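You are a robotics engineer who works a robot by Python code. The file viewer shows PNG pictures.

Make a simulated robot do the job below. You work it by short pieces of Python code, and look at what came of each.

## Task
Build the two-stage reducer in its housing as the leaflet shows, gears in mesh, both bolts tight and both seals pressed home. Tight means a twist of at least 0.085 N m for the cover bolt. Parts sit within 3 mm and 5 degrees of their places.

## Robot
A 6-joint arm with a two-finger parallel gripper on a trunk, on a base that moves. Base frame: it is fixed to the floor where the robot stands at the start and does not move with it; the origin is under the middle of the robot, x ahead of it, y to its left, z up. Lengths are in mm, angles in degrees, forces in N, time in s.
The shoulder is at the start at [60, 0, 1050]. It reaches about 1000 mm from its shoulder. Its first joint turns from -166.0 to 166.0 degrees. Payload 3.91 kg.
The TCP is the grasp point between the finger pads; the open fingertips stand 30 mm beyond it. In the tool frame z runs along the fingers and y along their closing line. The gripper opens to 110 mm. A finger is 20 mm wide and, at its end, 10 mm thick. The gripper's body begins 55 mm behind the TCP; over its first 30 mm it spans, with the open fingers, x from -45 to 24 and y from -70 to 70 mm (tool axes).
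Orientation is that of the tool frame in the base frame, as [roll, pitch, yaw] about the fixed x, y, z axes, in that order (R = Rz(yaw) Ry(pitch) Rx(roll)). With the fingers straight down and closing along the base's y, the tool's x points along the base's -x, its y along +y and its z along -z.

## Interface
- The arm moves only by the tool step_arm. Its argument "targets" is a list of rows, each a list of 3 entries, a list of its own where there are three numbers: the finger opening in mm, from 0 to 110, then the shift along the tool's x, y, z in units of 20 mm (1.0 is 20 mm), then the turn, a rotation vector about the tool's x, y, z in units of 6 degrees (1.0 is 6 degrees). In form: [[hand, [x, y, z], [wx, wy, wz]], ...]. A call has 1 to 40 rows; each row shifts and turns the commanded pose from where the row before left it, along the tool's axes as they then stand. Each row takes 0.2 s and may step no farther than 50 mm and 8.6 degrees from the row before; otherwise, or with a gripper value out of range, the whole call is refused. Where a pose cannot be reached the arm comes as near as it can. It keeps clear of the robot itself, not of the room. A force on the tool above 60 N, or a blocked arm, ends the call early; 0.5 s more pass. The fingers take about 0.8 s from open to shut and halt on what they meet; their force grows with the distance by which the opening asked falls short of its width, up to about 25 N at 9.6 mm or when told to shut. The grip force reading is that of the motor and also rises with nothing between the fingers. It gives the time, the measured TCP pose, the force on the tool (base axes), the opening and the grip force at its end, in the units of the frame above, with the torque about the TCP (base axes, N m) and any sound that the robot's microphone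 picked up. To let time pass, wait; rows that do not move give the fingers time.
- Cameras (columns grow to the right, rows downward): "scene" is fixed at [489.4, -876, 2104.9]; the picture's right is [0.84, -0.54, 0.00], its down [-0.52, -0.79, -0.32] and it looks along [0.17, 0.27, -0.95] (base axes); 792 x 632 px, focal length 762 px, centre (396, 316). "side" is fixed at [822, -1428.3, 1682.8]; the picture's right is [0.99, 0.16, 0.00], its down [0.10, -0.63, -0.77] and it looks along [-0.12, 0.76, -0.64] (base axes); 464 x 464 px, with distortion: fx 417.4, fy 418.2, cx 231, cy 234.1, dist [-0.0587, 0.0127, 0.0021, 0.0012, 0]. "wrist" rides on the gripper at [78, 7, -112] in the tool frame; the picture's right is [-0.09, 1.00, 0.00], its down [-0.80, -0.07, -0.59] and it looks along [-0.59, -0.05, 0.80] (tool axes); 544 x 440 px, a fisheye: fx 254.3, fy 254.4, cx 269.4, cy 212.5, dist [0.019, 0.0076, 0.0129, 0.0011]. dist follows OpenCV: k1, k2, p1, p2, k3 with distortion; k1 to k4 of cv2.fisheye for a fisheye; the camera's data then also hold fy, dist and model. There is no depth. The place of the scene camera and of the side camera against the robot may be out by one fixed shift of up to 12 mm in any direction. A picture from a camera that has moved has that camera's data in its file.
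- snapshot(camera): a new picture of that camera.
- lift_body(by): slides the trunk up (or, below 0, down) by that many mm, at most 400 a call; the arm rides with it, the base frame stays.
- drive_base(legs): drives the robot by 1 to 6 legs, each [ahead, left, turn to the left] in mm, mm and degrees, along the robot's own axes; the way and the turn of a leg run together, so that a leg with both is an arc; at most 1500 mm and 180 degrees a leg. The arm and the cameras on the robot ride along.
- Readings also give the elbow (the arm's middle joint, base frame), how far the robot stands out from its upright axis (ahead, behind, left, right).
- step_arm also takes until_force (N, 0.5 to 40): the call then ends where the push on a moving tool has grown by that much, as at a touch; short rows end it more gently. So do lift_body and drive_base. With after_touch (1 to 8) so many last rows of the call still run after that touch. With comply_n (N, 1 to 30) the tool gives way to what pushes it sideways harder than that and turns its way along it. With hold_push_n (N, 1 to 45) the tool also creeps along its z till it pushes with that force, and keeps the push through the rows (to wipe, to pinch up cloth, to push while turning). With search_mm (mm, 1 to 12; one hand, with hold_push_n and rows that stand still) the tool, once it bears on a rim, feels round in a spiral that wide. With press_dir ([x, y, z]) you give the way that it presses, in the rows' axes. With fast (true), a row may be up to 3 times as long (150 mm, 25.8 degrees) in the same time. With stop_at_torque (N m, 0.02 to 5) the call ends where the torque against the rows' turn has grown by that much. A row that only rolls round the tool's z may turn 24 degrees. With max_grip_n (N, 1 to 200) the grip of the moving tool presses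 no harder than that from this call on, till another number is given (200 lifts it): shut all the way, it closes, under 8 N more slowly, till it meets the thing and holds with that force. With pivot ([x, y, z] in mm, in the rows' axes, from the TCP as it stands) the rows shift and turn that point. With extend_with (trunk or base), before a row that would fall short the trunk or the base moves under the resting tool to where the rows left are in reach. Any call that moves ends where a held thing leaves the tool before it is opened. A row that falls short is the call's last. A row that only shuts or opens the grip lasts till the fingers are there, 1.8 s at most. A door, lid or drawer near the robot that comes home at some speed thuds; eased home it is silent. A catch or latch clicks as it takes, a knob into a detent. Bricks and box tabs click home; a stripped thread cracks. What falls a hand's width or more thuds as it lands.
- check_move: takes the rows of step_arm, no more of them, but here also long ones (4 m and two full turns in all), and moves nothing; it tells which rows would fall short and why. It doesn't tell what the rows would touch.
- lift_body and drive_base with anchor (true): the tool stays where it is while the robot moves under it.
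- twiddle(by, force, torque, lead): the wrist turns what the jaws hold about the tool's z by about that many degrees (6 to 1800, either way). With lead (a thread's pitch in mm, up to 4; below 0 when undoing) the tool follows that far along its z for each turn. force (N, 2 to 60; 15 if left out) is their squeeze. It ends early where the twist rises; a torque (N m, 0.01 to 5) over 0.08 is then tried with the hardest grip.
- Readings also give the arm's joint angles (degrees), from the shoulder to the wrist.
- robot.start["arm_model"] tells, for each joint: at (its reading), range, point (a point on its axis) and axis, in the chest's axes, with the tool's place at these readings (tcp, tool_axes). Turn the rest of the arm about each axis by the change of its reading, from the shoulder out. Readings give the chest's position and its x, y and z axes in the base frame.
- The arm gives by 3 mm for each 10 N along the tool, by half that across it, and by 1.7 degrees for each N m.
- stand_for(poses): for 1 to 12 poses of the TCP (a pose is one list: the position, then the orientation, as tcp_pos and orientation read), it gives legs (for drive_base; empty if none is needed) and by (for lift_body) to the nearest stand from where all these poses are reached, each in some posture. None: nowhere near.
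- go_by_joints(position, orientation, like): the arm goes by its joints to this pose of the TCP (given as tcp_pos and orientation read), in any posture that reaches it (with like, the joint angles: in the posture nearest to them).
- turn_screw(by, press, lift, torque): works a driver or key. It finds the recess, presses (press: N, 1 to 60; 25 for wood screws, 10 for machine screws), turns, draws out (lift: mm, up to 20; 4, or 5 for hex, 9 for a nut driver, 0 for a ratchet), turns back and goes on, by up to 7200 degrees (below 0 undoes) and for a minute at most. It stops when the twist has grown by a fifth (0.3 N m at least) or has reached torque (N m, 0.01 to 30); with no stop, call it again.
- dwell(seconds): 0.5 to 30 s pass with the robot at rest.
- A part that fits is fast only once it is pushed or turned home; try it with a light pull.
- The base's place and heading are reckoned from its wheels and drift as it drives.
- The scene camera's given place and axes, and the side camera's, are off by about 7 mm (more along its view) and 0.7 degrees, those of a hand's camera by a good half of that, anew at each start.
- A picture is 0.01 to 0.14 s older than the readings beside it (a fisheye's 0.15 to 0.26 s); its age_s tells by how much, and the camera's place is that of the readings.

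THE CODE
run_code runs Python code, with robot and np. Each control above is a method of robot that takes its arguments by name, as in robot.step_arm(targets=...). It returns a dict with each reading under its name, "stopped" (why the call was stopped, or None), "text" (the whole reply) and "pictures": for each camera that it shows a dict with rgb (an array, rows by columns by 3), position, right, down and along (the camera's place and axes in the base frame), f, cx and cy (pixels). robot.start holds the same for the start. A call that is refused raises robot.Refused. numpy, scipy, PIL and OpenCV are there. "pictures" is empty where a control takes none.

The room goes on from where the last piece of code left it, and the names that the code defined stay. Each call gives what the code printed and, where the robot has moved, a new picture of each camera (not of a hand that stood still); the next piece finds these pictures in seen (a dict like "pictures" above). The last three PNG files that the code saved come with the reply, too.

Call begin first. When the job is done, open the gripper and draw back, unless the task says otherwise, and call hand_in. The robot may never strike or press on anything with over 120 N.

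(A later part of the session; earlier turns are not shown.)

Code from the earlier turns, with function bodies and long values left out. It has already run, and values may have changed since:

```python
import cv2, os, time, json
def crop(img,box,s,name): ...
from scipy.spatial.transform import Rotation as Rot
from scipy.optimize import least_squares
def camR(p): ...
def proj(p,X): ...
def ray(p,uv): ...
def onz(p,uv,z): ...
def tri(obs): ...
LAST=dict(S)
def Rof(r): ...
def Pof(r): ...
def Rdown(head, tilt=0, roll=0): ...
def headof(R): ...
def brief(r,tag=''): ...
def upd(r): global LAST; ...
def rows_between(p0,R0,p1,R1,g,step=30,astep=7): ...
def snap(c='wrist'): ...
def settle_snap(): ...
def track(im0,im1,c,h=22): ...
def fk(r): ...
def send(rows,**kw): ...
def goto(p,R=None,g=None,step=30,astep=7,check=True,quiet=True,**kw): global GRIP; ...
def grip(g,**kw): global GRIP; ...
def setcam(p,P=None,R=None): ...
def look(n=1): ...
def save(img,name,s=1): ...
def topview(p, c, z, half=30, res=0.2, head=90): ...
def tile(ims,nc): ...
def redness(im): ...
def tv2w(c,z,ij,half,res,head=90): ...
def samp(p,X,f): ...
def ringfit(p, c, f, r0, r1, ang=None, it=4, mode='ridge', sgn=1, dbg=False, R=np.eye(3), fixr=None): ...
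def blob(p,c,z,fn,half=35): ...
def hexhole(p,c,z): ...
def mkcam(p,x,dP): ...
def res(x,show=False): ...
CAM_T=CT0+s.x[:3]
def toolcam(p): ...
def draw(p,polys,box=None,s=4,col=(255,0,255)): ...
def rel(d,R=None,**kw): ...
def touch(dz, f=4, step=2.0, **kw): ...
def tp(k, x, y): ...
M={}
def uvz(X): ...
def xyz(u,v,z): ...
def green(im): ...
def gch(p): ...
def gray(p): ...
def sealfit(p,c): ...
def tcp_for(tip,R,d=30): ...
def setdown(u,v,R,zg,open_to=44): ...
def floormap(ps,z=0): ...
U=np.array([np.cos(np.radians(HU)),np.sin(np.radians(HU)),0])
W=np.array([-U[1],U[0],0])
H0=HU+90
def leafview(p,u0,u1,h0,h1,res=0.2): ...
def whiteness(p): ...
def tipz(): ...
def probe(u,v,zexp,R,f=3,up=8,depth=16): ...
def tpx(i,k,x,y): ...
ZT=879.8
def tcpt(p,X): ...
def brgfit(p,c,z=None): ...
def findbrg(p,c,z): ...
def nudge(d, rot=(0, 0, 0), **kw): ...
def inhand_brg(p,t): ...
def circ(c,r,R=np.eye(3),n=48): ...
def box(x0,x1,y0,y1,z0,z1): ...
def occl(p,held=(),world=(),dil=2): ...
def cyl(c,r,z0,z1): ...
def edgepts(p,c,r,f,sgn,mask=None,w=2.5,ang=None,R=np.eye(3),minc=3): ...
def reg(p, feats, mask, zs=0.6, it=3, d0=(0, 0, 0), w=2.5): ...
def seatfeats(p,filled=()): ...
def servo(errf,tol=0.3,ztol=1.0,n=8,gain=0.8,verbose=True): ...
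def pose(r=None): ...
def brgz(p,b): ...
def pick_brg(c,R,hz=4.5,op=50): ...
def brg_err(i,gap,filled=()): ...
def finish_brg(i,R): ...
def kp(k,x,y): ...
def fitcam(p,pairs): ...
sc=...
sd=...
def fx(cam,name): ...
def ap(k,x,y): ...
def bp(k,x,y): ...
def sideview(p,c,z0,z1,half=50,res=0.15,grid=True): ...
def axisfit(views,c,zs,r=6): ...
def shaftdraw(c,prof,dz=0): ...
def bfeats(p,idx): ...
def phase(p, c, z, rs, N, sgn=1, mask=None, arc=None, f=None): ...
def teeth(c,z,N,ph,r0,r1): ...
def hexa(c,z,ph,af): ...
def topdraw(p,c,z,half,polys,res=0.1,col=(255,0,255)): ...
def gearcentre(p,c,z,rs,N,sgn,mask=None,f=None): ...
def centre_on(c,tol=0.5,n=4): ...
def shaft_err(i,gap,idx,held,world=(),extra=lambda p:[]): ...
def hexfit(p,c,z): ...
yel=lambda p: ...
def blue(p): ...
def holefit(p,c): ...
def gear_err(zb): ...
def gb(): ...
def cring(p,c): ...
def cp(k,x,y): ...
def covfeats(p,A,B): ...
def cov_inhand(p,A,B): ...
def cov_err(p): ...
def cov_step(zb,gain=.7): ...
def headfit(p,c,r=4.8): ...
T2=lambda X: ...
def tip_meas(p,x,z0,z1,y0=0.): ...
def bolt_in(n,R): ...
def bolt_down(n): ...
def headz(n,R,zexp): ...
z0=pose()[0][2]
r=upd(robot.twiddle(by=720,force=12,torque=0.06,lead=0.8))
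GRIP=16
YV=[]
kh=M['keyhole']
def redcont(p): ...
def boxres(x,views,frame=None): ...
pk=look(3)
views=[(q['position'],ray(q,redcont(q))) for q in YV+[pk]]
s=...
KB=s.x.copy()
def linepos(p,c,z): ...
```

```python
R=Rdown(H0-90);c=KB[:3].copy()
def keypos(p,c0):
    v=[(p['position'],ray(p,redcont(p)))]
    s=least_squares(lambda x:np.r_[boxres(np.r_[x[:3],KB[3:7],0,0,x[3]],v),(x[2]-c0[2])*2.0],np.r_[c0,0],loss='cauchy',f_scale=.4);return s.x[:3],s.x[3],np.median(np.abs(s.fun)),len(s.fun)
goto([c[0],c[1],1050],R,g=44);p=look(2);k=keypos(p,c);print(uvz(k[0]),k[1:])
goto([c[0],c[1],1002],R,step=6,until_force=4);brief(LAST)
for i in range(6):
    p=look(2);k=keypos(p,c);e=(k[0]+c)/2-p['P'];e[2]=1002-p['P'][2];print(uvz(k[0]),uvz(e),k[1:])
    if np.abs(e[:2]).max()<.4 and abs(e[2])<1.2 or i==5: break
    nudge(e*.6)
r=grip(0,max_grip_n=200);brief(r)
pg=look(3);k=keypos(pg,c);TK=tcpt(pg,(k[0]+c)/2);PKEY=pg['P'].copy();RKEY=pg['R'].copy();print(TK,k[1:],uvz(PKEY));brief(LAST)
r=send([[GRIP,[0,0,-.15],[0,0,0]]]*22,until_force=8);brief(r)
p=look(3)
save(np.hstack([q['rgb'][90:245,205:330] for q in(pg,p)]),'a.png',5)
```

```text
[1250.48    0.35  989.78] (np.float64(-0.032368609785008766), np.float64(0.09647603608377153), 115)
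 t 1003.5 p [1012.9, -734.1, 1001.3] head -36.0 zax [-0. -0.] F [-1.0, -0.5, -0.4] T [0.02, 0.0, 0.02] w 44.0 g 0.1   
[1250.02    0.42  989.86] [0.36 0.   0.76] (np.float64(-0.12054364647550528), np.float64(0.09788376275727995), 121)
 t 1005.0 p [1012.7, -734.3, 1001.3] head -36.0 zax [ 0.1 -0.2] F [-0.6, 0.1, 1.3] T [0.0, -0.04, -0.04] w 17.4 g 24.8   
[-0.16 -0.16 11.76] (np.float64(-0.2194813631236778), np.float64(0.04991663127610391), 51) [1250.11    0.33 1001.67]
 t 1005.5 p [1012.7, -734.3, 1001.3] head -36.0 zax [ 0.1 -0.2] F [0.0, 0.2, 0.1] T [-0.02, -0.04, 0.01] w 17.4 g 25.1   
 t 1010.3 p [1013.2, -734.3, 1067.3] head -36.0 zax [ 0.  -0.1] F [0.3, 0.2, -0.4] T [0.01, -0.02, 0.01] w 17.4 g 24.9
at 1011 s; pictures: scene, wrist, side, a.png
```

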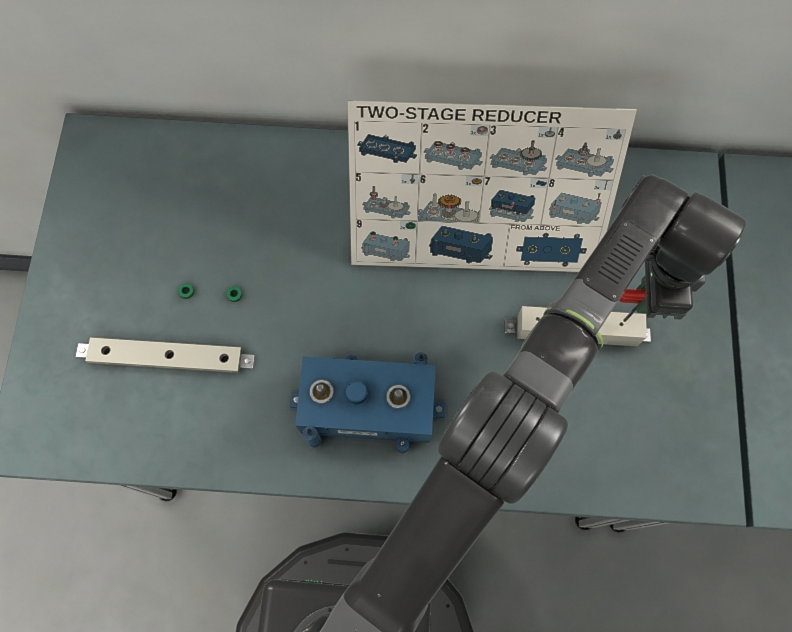

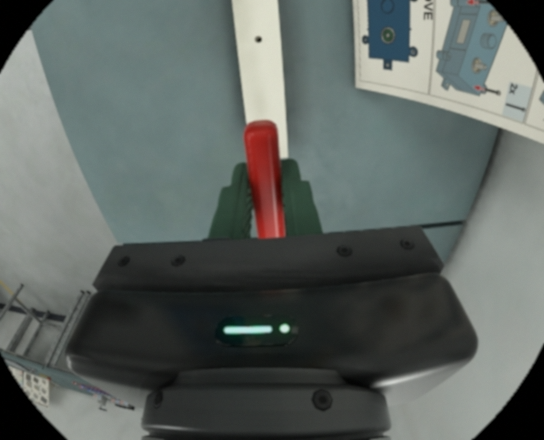

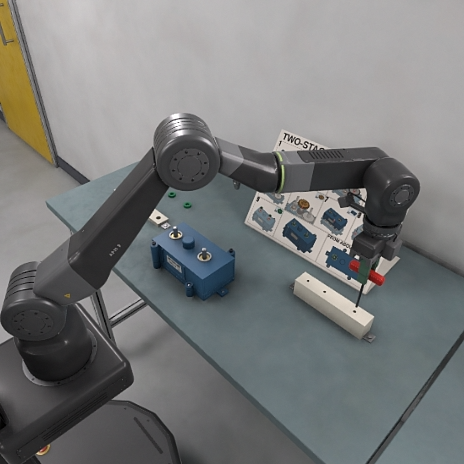

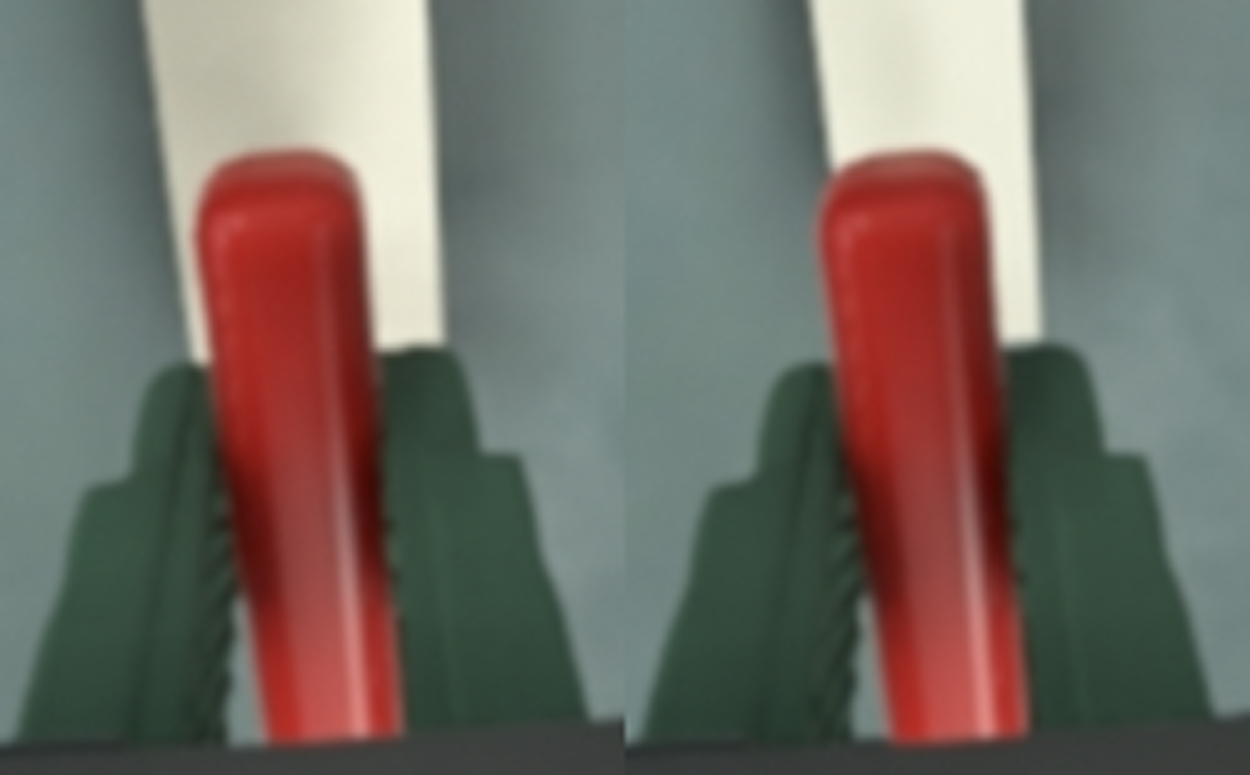

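```python
PK0=p
goto(xyz(1150,-100,1075),Rdown(H0-45));goto(xyz(1050,-150,1060),Rdown(H0));goto(xyz(1050,-150,ZT+121.5+7),step=10)
r=touch(14,2.0,0.7);brief(r);LK=pose()[0][2]-ZT;print('key tip z',LK)
rel([0,0,40],step=10)
# lateral place of the tip: blade line in the side picture, half a turn apart
def blade_offset(n=6):
    p=look();q=dict(sd);q['rgb']=np.mean([snap('side')['rgb'] for i in range(n)],0)
    out=[]
    for zt in (60,80,100,112):
        X=p['P']+p['R']@np.array([0,0,zt]);rt,b=linepos2(q,X);out.append(b)
    return p['R'].T@rt,np.array(out)
def linepos2(p,c):
    d=np.array(c)-p['position'];d[2]=0;d/=np.linalg.norm(d);rt=np.array([d[1],-d[0],0]);xs=np.arange(-10,10,.1);v=np.mean([samp(p,np.array(c)+[0,0,dz]+xs[:,None]*rt,gray(p)) for dz in np.arange(-6,6.1,1)],0);bg=np.interp(xs,[xs[3],xs[-4]],[v[:10].mean(),v[-10:].mean()]);w=np.clip((bg-v)-.2*(bg-v).max(),0,None);return rt,(w*xs).sum()/w.sum()
BO=[];P_=pose()[0]
for h in (H0+120,H0+30,H0-60,H0-150):
    goto(P_,Rdown(h));BO.append(blade_offset());print(BO[-1])
A=np.array([[b[0][0],b[0][1],1] for b in BO]);print(np.linalg.lstsq(A,np.array([b[1] for b in BO]),rcond=None)[0])
goto(P_,Rdown(H0))
```

```text
t 1018.9 p [763.3, -738.8, 1002.0] head 54.2 zax [-0.1  0.1] F [0.1, 0.0, 1.5] T [0.02, -0.02, 0.0] w 17.4 g 25.2 STOP: stopped in row 11: the force on the tool changed by as much as was asked; the commanded pose now lies on the row's line, as far along as the tool got 
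key tip z 122.0546593711532
(array([ 0.98, -0.22, -0.  ]), array([0.93, 0.94, 1.25, 1.29]))
(array([-0.22, -0.98, -0.  ]), array([0.45, 0.15, 0.22, 0.09]))
(array([-0.98,  0.22,  0.  ]), array([-0.54, -0.42, -0.69, -1.01]))
(array([0.22, 0.98, 0.  ]), array([0.59, 0.38, 0.31, 0.3 ]))
[[ 0.73  0.69  0.96  1.14]
 [-0.1  -0.04 -0.17 -0.15]
 [ 0.36  0.26  0.27  0.17]]
at 1040 s; pictures: scene, wrist, side
```

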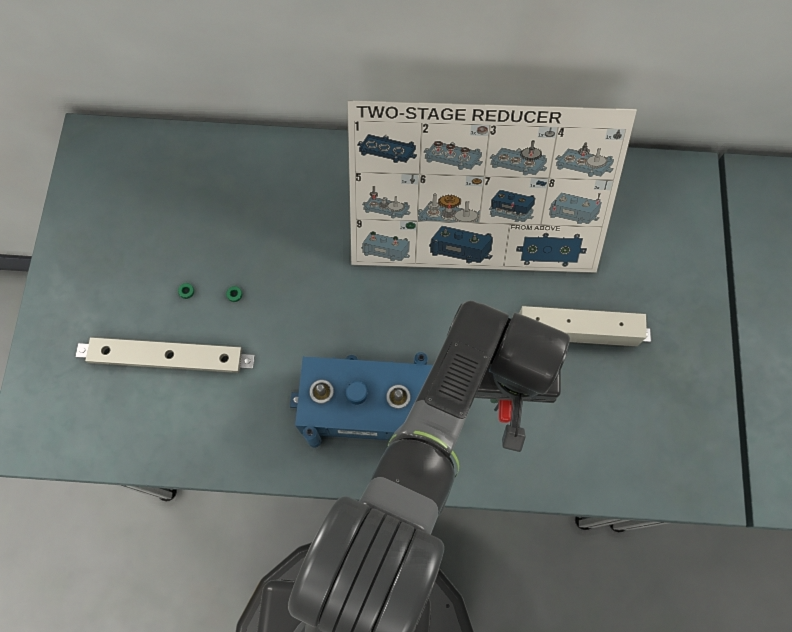

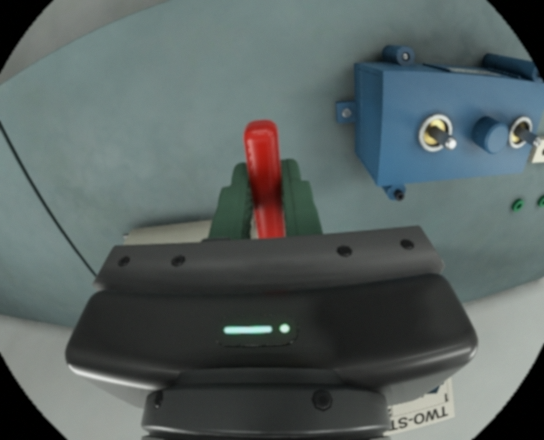

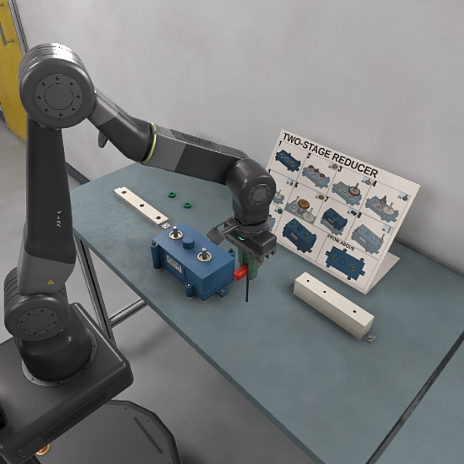

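```python
KT=np.array([1.1,-0.15,121.7])
BX={'boltFL':xyz(769.1,-211.3,0),'boltBR':xyz(929.2,-86.4,0)}
def key_over(n,zh,R,gap=5):
    c=BX[n];P,_=pose()
    if np.hypot(*(P-c)[:2])>20:
        goto(P*[1,1,0]+[0,0,1140]);goto(c+[0,0,1140],R,step=25)
    goto(c+[0,0,zh+gap+3]-R@KT,R,step=8)
    ef=lambda p:c+[0,0,zh+gap]-(p['P']+p['R']@KT)
    return servo(ef,tol=0.5,gain=0.6,n=6)
p,e=key_over('boltFL',968.0,Rdown(H0));brief(LAST)
r=upd(robot.turn_screw(by=3600,press=10,lift=5,torque=0.15));print(r['text'])
P,R=pose();print(uvz(P+R@KT));brief(r)
```

```text
err [-0.27 -1.48 -1.92]
  err [ 0.16 -1.31 -1.81]
  err [ 0.42 -0.56 -0.66]
  err [0.12 0.05 0.23]
 t 1049.9 p [498.6, -622.2, 1094.9] head 53.7 zax [ 0.4 -0.1] F [0.6, 0.7, -0.8] T [0.04, 0.02, 0.03] w 17.4 g 24.9   
time: 1120.5
tcp_pos: [499.2, -623.5, 1091.9]
orientation: [-179.5, 0.0, 118.6]
ft_force: [0.0, 0.7, -0.7]
torque: [0.02, 0.0, 0.03]
grip_width: 17.4
grasp_force: 25.2
joint angles: [-23.4, 8.6, 0.0, 104.1, 0.5, 67.7, 137.4]
elbow: [363.5, -910.6, 1483.8]
trunk travel left (down, up): [-465.0, 75.0]
robot x, y, heading: [322.2, -973.6, 52.9]
stands out: [447.0, 280.0, 280.0, 280.0]
chest position: [323.6, -972.5, 1049.1]
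chest axes: [[0.6033, 0.7975, -0.0002], [-0.7975, 0.6033, -0.0002], [0.0, 0.0003, 1.0]]
turned: 121.0
[ 768.44 -212.44  970.05]
 t 1120.5 p [499.2, -623.5, 1091.9] head -61.4 zax [-0.4 -0.2] F [0.0, 0.7, -0.7] T [0.02, 0.0, 0.03] w 17.4 g 25.2
at 1121 s; pictures: scene, wrist, side
```

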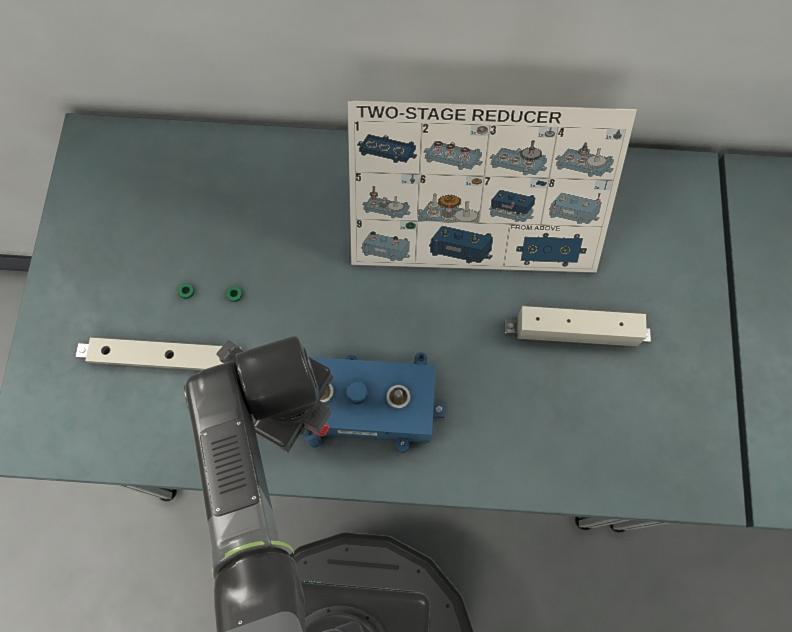

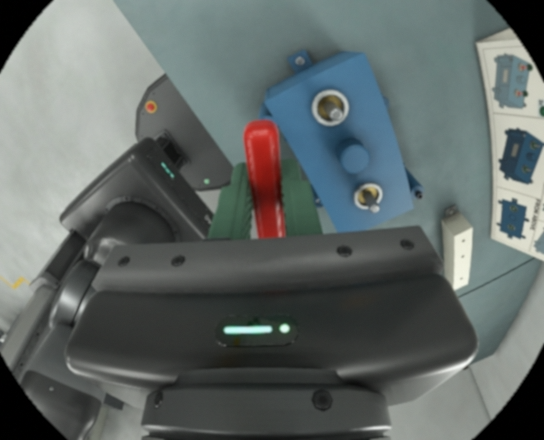

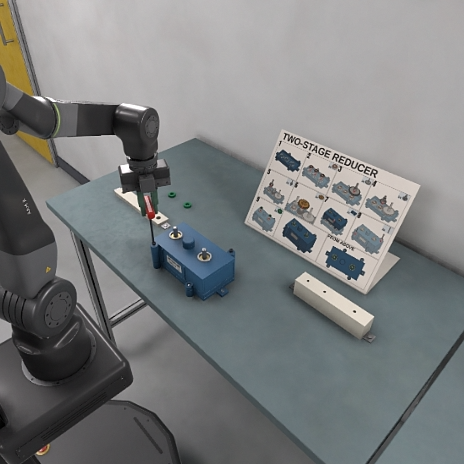

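```python
def upright(h=None):
    P,R=pose();R1=Rdown(headof(R) if h is None else h);tip=P+R@KT
    goto(tip-R1@KT,R1)
rel([0,0,3]);upright(H0)
p,e=key_over('boltFL',967.7,Rdown(H0),gap=4)
t0=time.time();r=upd(robot.turn_screw(by=3600,press=10,lift=5,torque=0.15));print(r['text'].split('chest axes')[1],time.time()-t0)
P,R=pose();print(uvz(P+R@KT));brief(r)
```

```text
  err [-0.72  0.39 -2.66]
  err [ 0.67  0.12 -1.02]
  err [ 0.23 -0.33  0.28]
: [[0.6033, 0.7975, -0.0002], [-0.7975, 0.6033, -0.0002], [0.0, 0.0003, 1.0]]
turned: 0.0
stopped: the bit has found no recess 107.32977819442749
[ 766.32 -210.77  966.87]
 t 1190.6 p [496.7, -620.6, 1088.5] head 78.8 zax [-0.3  0.3] F [0.0, 0.1, 0.7] T [-0.03, -0.03, -0.02] w 17.4 g 25.0 STOP: the bit has found no recess
at 1191 s; pictures: scene, wrist, side
```

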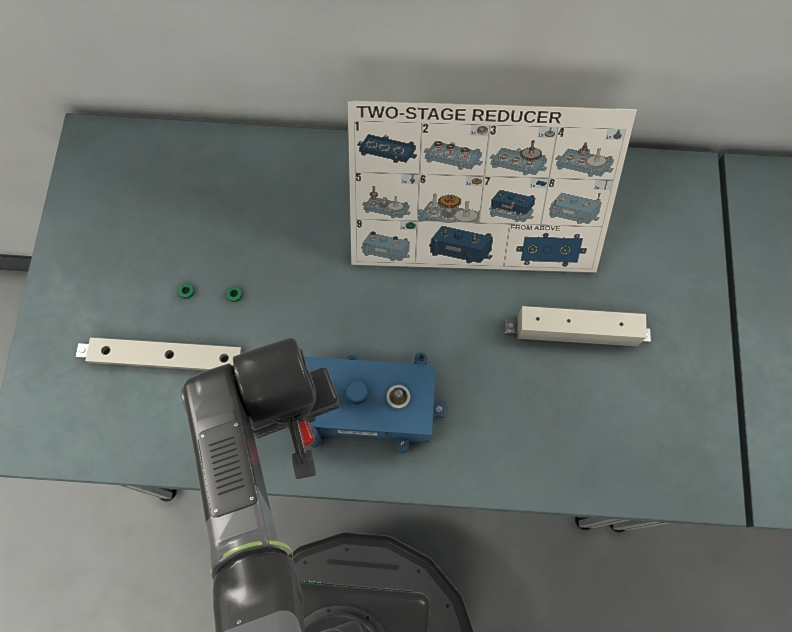

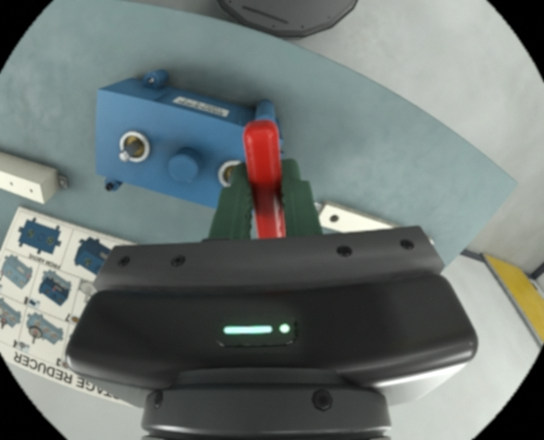

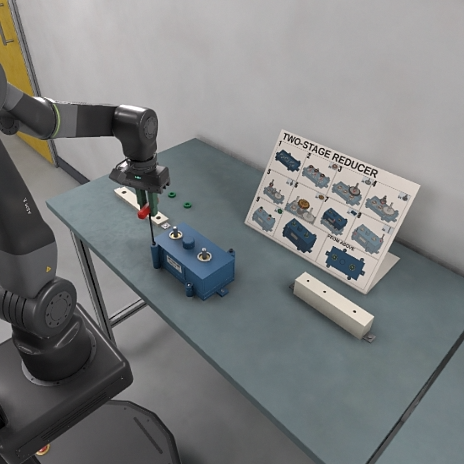

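```python
rel([0,0,8],step=4);p=look(3);brief(LAST)
def handle_in_tool(p):
    tc=toolcam(p);uv=redcont(p);v=[(CAM_T,ray(tc,uv))]
    s=least_squares(lambda x:np.r_[boxres(np.r_[x[:3],KB[3:7],0,x[4],x[3]],v,np.eye(3)),(x[2]-11.8)*1.0,x[4]*.05],np.r_[0,0,11.8,0,0],loss='cauchy',f_scale=.4);return s.x
print(handle_in_tool(PK0),handle_in_tool(p))
a=PK0['rgb'][105:245,230:305].astype(int);b=p['rgb'][105:245,230:305].astype(int)
save(np.hstack([a,b,np.dstack([redness(a)*1.5,redness(b)*1.5,redness(b)*1.5])]).clip(0,255).astype(np.uint8),'a.png',6)
rel([0,0,25]);goto(xyz(1050,-150,1130),Rdown(H0));goto(xyz(1050,-150,1042),Rdown(H0))
def measure_blade():
    BO=[];P_=pose()[0]
    for h in (H0+120,H0+30,H0-60,H0-150):
        goto(P_,Rdown(h));BO.append(blade_offset())
    A=np.array([[b[0][0],b[0][1],1] for b in BO]);x=np.linalg.lstsq(A,np.array([b[1] for b in BO]),rcond=None)[0];print(x);goto(P_,Rdown(H0));return x
bx=measure_blade()
```

```text
t 1191.9 p [496.2, -621.5, 1096.4] head 78.8 zax [-0.4  0.3] F [-0.3, -0.5, -0.5] T [0.02, -0.01, 0.03] w 17.4 g 25.1   
[-0.25 -0.18 11.79  0.24  1.17] [ 1.32  0.28 11.78  0.39 10.57]
[[0.07 0.08 0.06 0.12]
 [0.3  0.33 0.39 0.42]
 [0.32 0.26 0.17 0.15]]
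at 1216 s; pictures: scene, wrist, side, a.png
```

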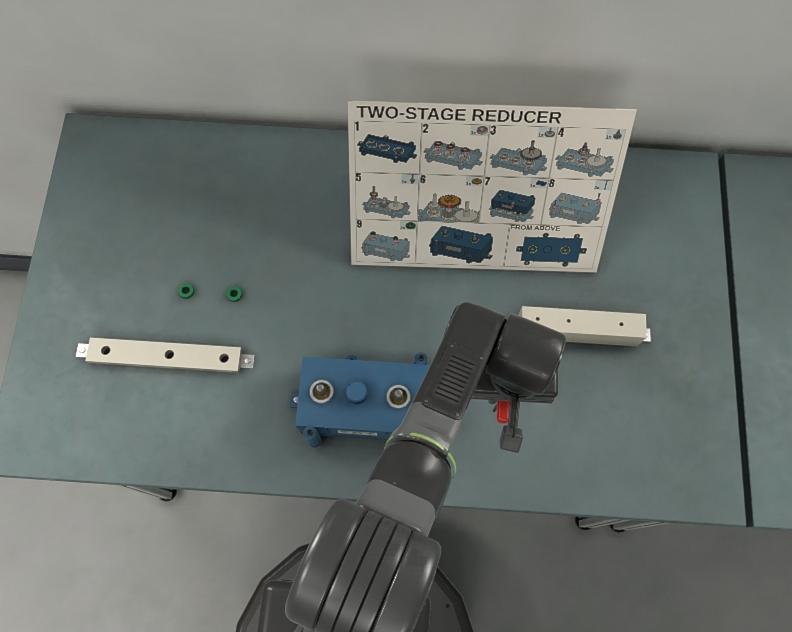

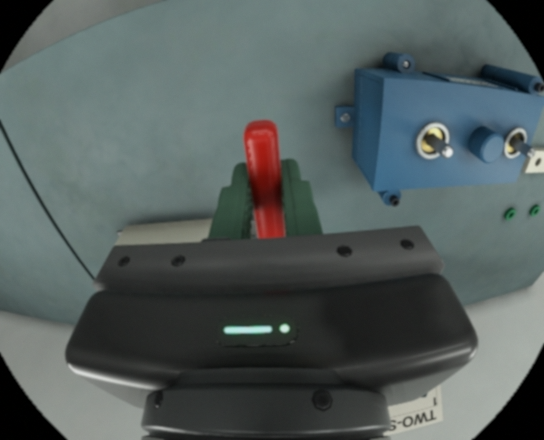

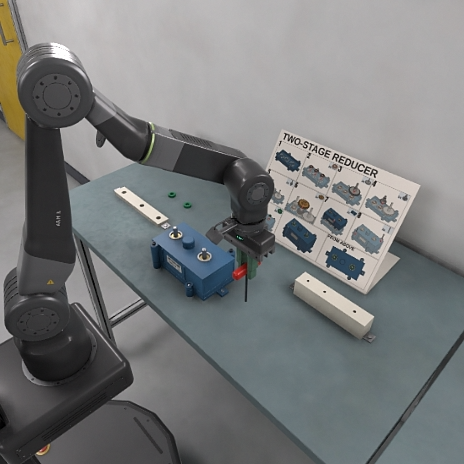

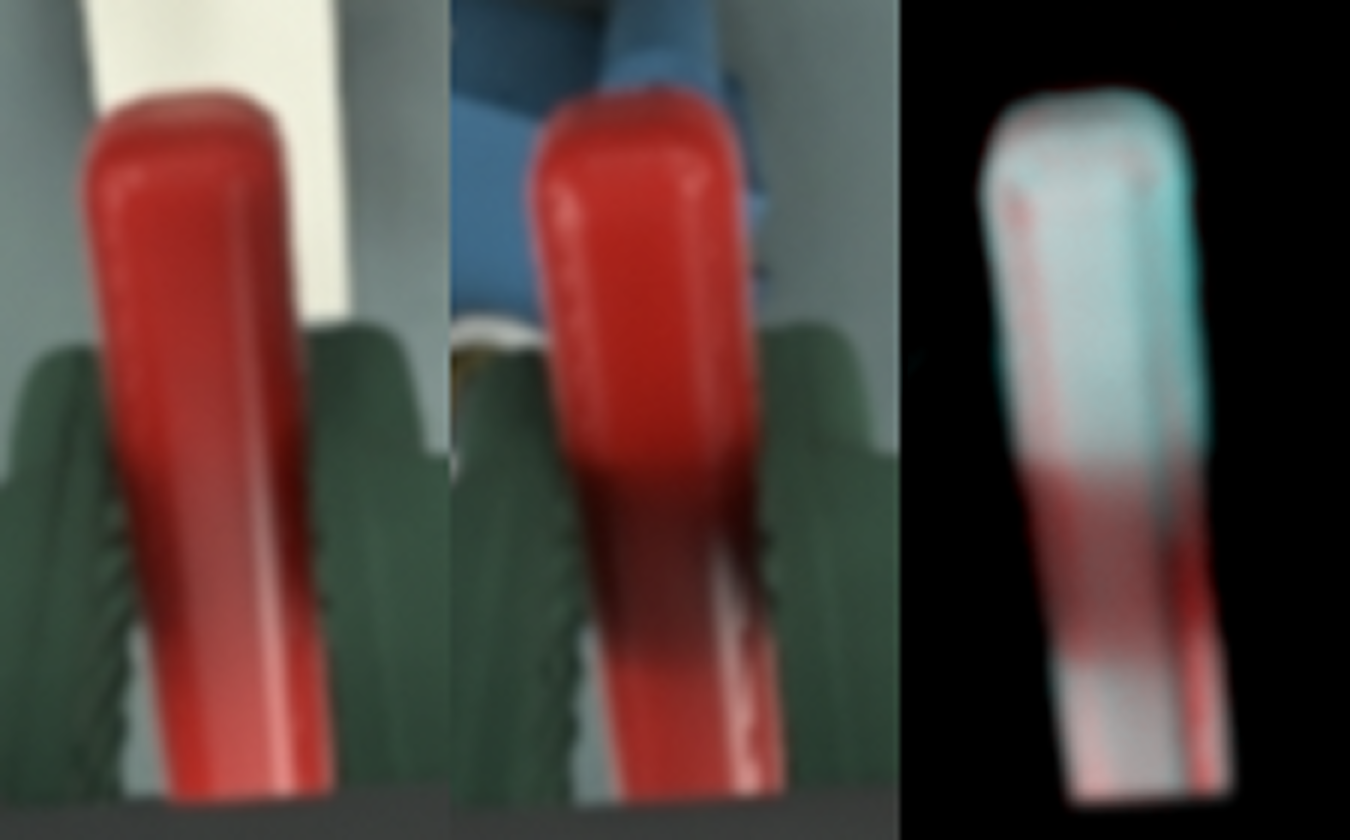

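```python
KT=np.array([0.1,0.4,121.7])
def ktip(r=None): P,R=pose(r);return P+R@KT
def kshow(tag=''):
    r=LAST;P,R=pose();print(tag,'tip',uvz(ktip()),'head %.1f'%(headof(R)-H0),'j6',r['joint angles'][6],'lean',np.round(np.degrees(uvz(R[:,2])[:2]),2),'F',uvz(np.array(r.get('mean force',r['ft_force']))),'Tz',r['torque'][2],r['stopped'] or '')
def roll(deg,step=8,**kw):
    n=max(1,int(np.ceil(abs(deg)/step)));return send([[GRIP,[0,0,0],[0,0,deg/n/6]]]*n,**kw)
goto(xyz(1050,-150,1140));goto(xyz(900,-200,1140),Rdown(H0+70))
p,e=key_over('boltFL',967.7,Rdown(H0+120),gap=3);kshow()
r=touch(7,2.5,0.5);kshow('touch')
for i in range(8):
    r=roll(10,step=2.5,hold_push_n=4);kshow(i)
    if ktip()[2]<965.8: break
```

```text
err [ 1.84 -0.71 -5.01]
  err [ 0.37 -0.03 -2.18]
  err [ 0.81 -0.44 -0.54]
  err [-0.11  0.68 -0.1 ]
  err [-0.11  0.68 -0.1 ]
  err [ 0.45 -0.77 -0.36]
 tip [ 768.65 -210.53  971.06] head 120.2 j6 -97.3 lean [0.08 0.03] F [-0.15  0.02 -0.19] Tz 0.0 
touch tip [ 769.76 -212.    966.73] head 120.2 j6 -97.4 lean [0.08 0.03] F [-0.38 -0.15 -0.3 ] Tz 0.02 stopped in row 10: the force on the tool changed by as much as was asked; the commanded pose now lies on the row's line, as far along as the tool got
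0 tip [ 769.66 -212.14  966.18] head 110.0 j6 -87.3 lean [ 0.12 -0.27] F [-0.48 -1.21  3.7 ] Tz 0.0 
1 tip [ 769.34 -211.23  966.57] head 99.9 j6 -77.4 lean [-0.12  0.06] F [-0.02 -1.    3.2 ] Tz 0.03 
2 tip [ 769.24 -211.74  966.79] head 90.1 j6 -67.4 lean [ 0.04 -0.09] F [ 0.7  -0.11  3.6 ] Tz -0.02 
3 tip [ 769.32 -211.78  966.73] head 80.0 j6 -57.2 lean [-0.07  0.41] F [-0.11  0.66  3.  ] Tz -0.01 
4 tip [ 769.41 -211.6   966.61] head 70.0 j6 -47.6 lean [-0.18 -0.06] F [-0.03 -0.64  3.3 ] Tz -0.02 
5 tip [ 768.95 -211.38  966.72] head 60.1 j6 -37.1 lean [0.09 0.26] F [-1.63  0.54  1.7 ] Tz -0.02 
6 tip [ 768.6  -211.66  965.62] head 50.2 j6 -27.7 lean [-0.39  0.49] F [-1.13  0.54  3.1 ] Tz 0.0
at 1241 s; pictures: scene, wrist, side
```

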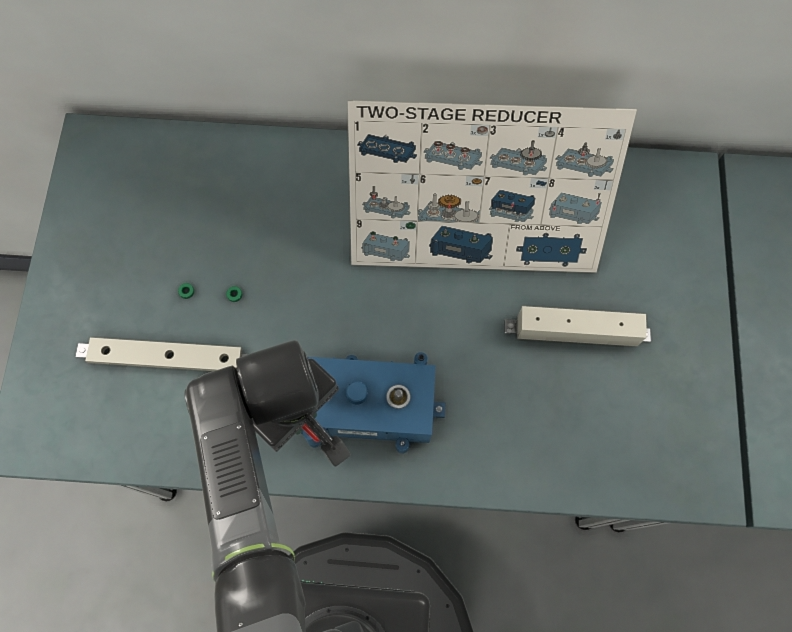

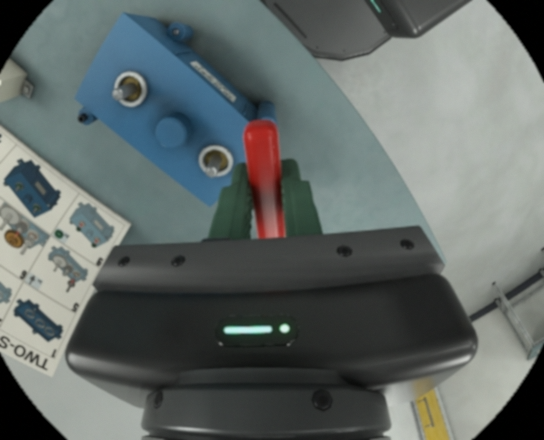

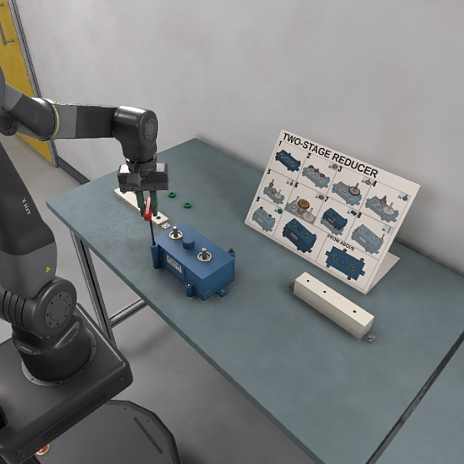

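```python
r=send([[GRIP,[0,0,0],[0,0,0]]]*10,hold_push_n=8);kshow('push')
for i in range(4):
    r=roll(15,step=3,hold_push_n=8);kshow(i)
print(r['text'].split('chest axes')[1])
```

```text
push tip [ 768.6  -211.82  965.18] head 50.1 j6 -27.6 lean [-0.32  0.32] F [-1.49  0.45  7.4 ] Tz 0.01 
0 tip [ 768.69 -211.46  965.26] head 35.2 j6 -13.3 lean [-0.58 -0.01] F [0.  0.  8.2] Tz 0.0 
1 tip [ 768.3  -210.95  965.25] head 20.1 j6 2.7 lean [-0.14  0.61] F [-1.33  0.64  8.2 ] Tz 0.02 
2 tip [ 768.77 -211.12  965.59] head 5.0 j6 17.5 lean [-0.23  0.34] F [-0.93  0.93  6.9 ] Tz -0.01 
3 tip [ 769.19 -210.98  965.44] head -10.0 j6 32.9 lean [0.01 0.46] F [-0.01  0.86  5.4 ] Tz 0.04 
: [[0.6033, 0.7975, 0.0001], [-0.7975, 0.6033, -0.0002], [-0.0002, 0.0, 1.0]]
at 1249 s; pictures: scene, wrist, side
```

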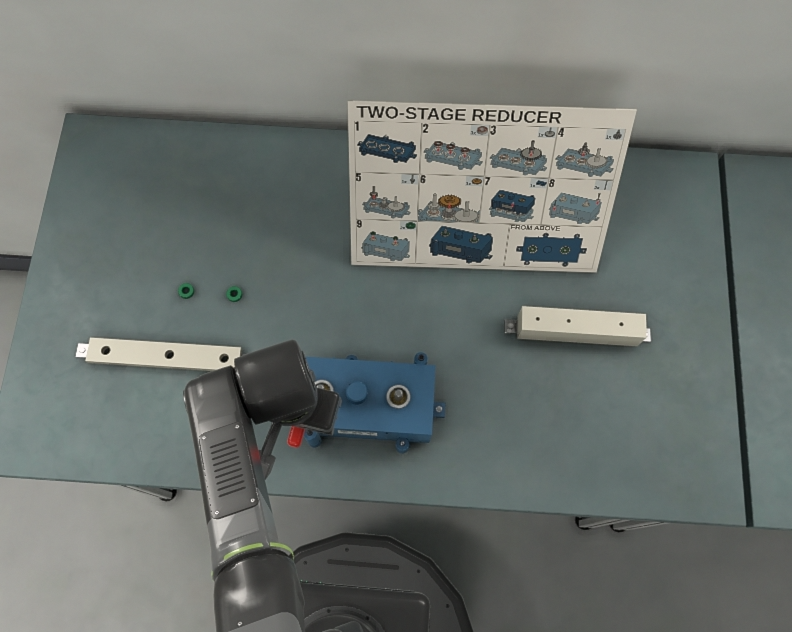

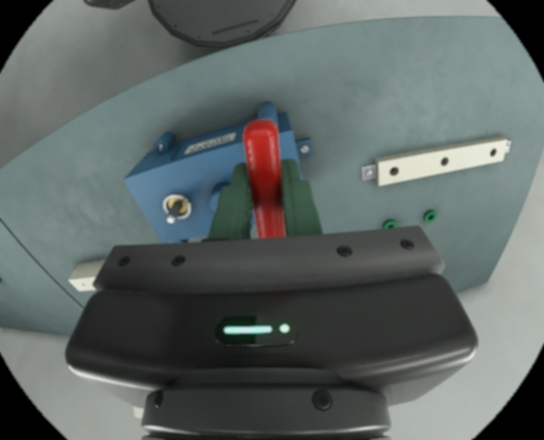

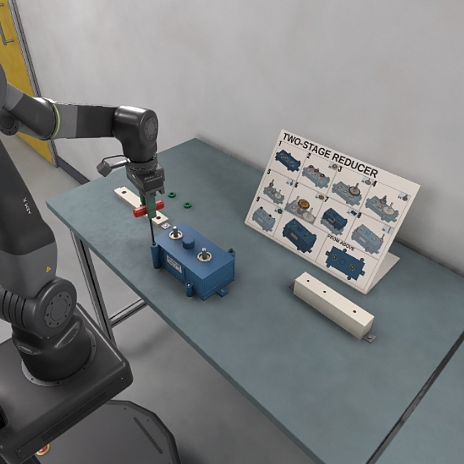

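```python
TQ=0.12
def drive(push=6,jmax=166):
    room=jmax-LAST['joint angles'][6];j0=LAST['joint angles'][6]
    r=roll(room,step=8,hold_push_n=push,stop_at_torque=TQ);kshow('drive %.0f'%(r['joint angles'][6]-j0));return r
def reseat(c,back=303):
    zin=ktip()[2]
    nudge([0,0,8.0]);roll(-back,step=20)
    P,R=pose();R1=Rdown(headof(R));goto(c*[1,1,0]+[0,0,zin+4.5]-R1@KT,R1)
    servo(lambda p:c*[1,1,0]+[0,0,zin+4.5]-(p['P']+p['R']@KT),tol=0.5,gain=0.6,n=4,verbose=False)
    r=touch(7,3,0.7);r=send([[GRIP,[0,0,0],[0,0,0]]]*6,hold_push_n=6);kshow('  seat')
    k=0
    while ktip()[2]>zin+0.8 and k<9:
        r=roll(10,step=2.5,hold_push_n=5,stop_at_torque=TQ);k+=1;kshow('  feel')
        if r['stopped']: break
    return ktip()[2]<=zin+0.8
CFL=xyz(768.9,-211.3,0)
r=drive()
for s_ in range(2):
    if r['stopped']: break
    if not reseat(CFL): print('not seated');break
    r=drive()
```

```text
drive 133 tip [ 769.91 -211.52  962.73] head -143.3 j6 165.8 lean [ 0.03 -0.31] F [-0.03 -2.    3.5 ] Tz 0.0 
  seat tip [ 769.63 -212.87  962.34] head -200.4 j6 -137.1 lean [-0.13 -0.14] F [-0.36 -0.48  2.66] Tz -0.03 
drive 303 tip [ 770.15 -212.53  961.2 ] head -143.4 j6 166.1 lean [ 0.16 -0.38] F [-0.01 -0.5   3.  ] Tz 0.01 
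  seat tip [ 769.38 -212.55  961.38] head -200.5 j6 -136.6 lean [-0.04  0.33] F [ 0.08 -0.21  5.13] Tz 0.01 
drive 154 tip [ 768.36 -211.11  961.4 ] head 4.8 j6 17.8 lean [-0.24  0.33] F [-0.27  0.54 -0.1 ] Tz 0.01 stopped in row 20: the torque grew by the amount asked; the commanded pose is now the measured one
at 1284 s; pictures: scene, wrist, side
```

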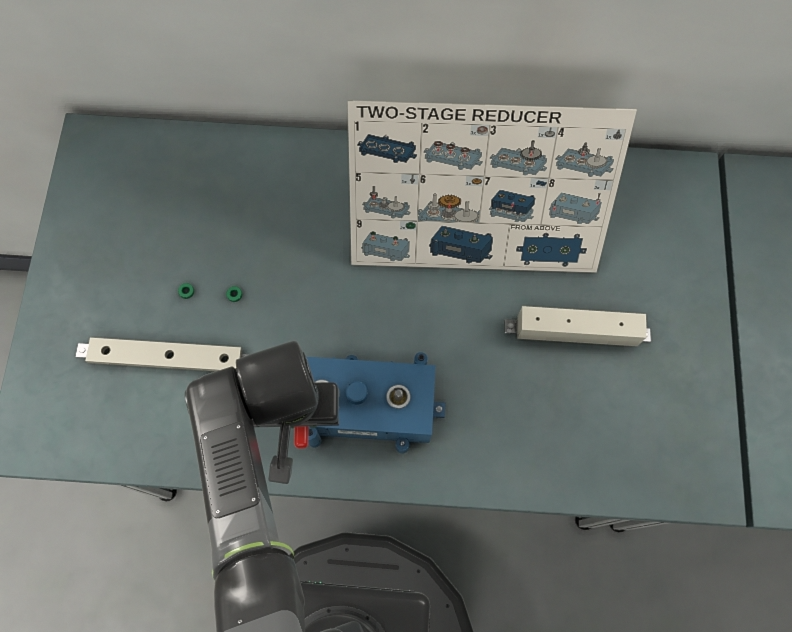

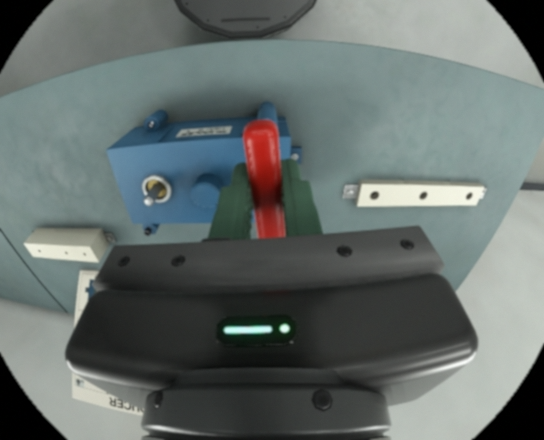

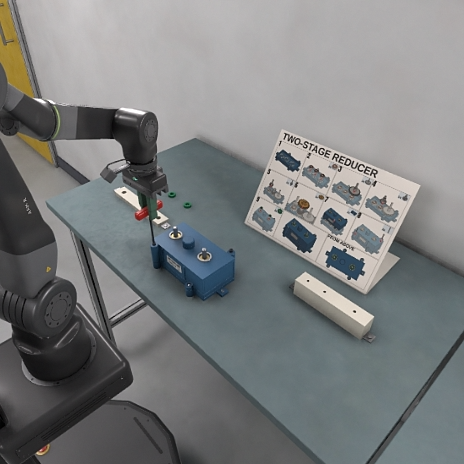

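```python
def tz(n=6):
    v=[upd(robot.dwell(seconds=0.5))['torque'][2] for i in range(n)];return float(np.mean(v))
r=send([[GRIP,[0,0,0],[0,0,0]]]*6,hold_push_n=6);kshow('push');print(tz())
for i in range(10):
    r=roll(1.5,step=.75);t=tz(4);print(i,'j6',LAST['joint angles'][6],'Tz %.3f'%t,'tip %.2f'%ktip()[2],LAST['ft_force'],[k for k in r if 'sound' in k or 'heard' in k])
    if t>0.12: break
```

```text
push tip [ 768.85 -211.2   961.08] head 4.9 j6 17.8 lean [-0.12  0.29] F [ 0.3  -0.48  5.02] Tz -0.02 
0.008333333333333333
0 j6 18.8 Tz 0.037 tip 961.29 [-0.4, -0.5, 3.1] []
1 j6 20.5 Tz 0.070 tip 961.38 [0.2, -0.7, 5.2] []
2 j6 21.4 Tz 0.070 tip 961.10 [-0.1, -1.1, 2.8] []
3 j6 23.2 Tz 0.060 tip 961.16 [-0.6, -0.8, 4.3] []
4 j6 25.2 Tz 0.083 tip 960.99 [0.2, -0.6, 4.2] []
5 j6 26.5 Tz 0.043 tip 961.10 [0.6, -0.3, 4.9] []
6 j6 28.0 Tz 0.085 tip 961.38 [-0.4, 0.7, 3.3] []
7 j6 29.6 Tz 0.075 tip 961.11 [0.1, -1.2, 6.7] []
8 j6 30.6 Tz 0.085 tip 961.20 [-1.1, -1.2, 2.8] []
9 j6 32.3 Tz 0.062 tip 961.36 [0.9, -1.4, 5.6] []
at 1315 s; pictures: scene, wrist, side
```

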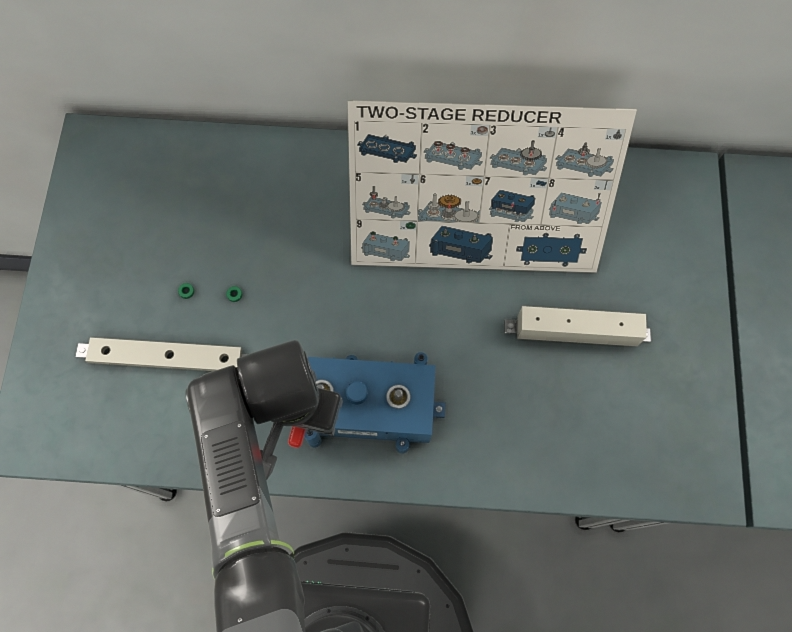

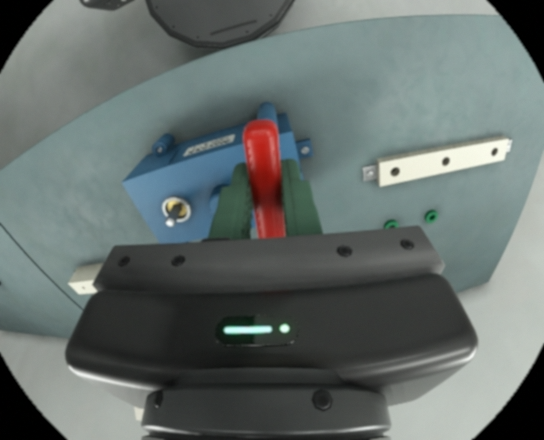

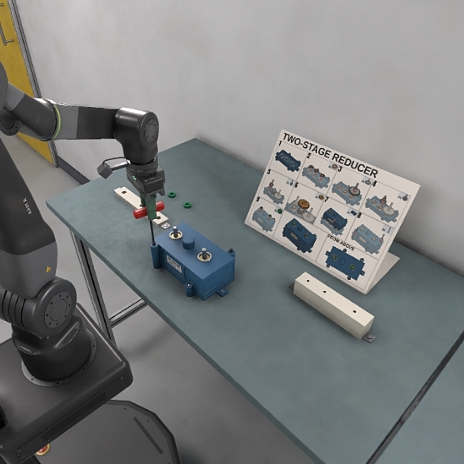

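```python
def sidecrop(X,n=6,h=14,s=24,cam='side'):
    q=dict(sd if cam=='side' else sc);q['rgb']=np.mean([snap(cam)['rgb'] for i in range(n)],0).astype(np.uint8);cc=proj(q,X)[0].astype(int)
    return draw(q,[[X*[1,1,0]+[0,0,z]] for z in(958,963,968)],(cc[0]-h,cc[1]-h,cc[0]+h,cc[1]+h),s)
for i in range(10):
    r=roll(6,step=2);t=tz(5);print(i,'j6',LAST['joint angles'][6],'Tz %.3f'%t,'tip %.2f'%ktip()[2],LAST['ft_force'],[k for k in r if 'sound' in k or 'heard' in k])
    if t>0.12: break
save(np.hstack([sidecrop(CFL+[0,0,962]),sidecrop(BX['boltBR']+[0,0,962])]),'a.png')
```

```text
0 j6 38.2 Tz 0.124 tip 961.17 [-0.7, -0.2, 3.7] []
at 1319 s; pictures: scene, wrist, side, a.png
```

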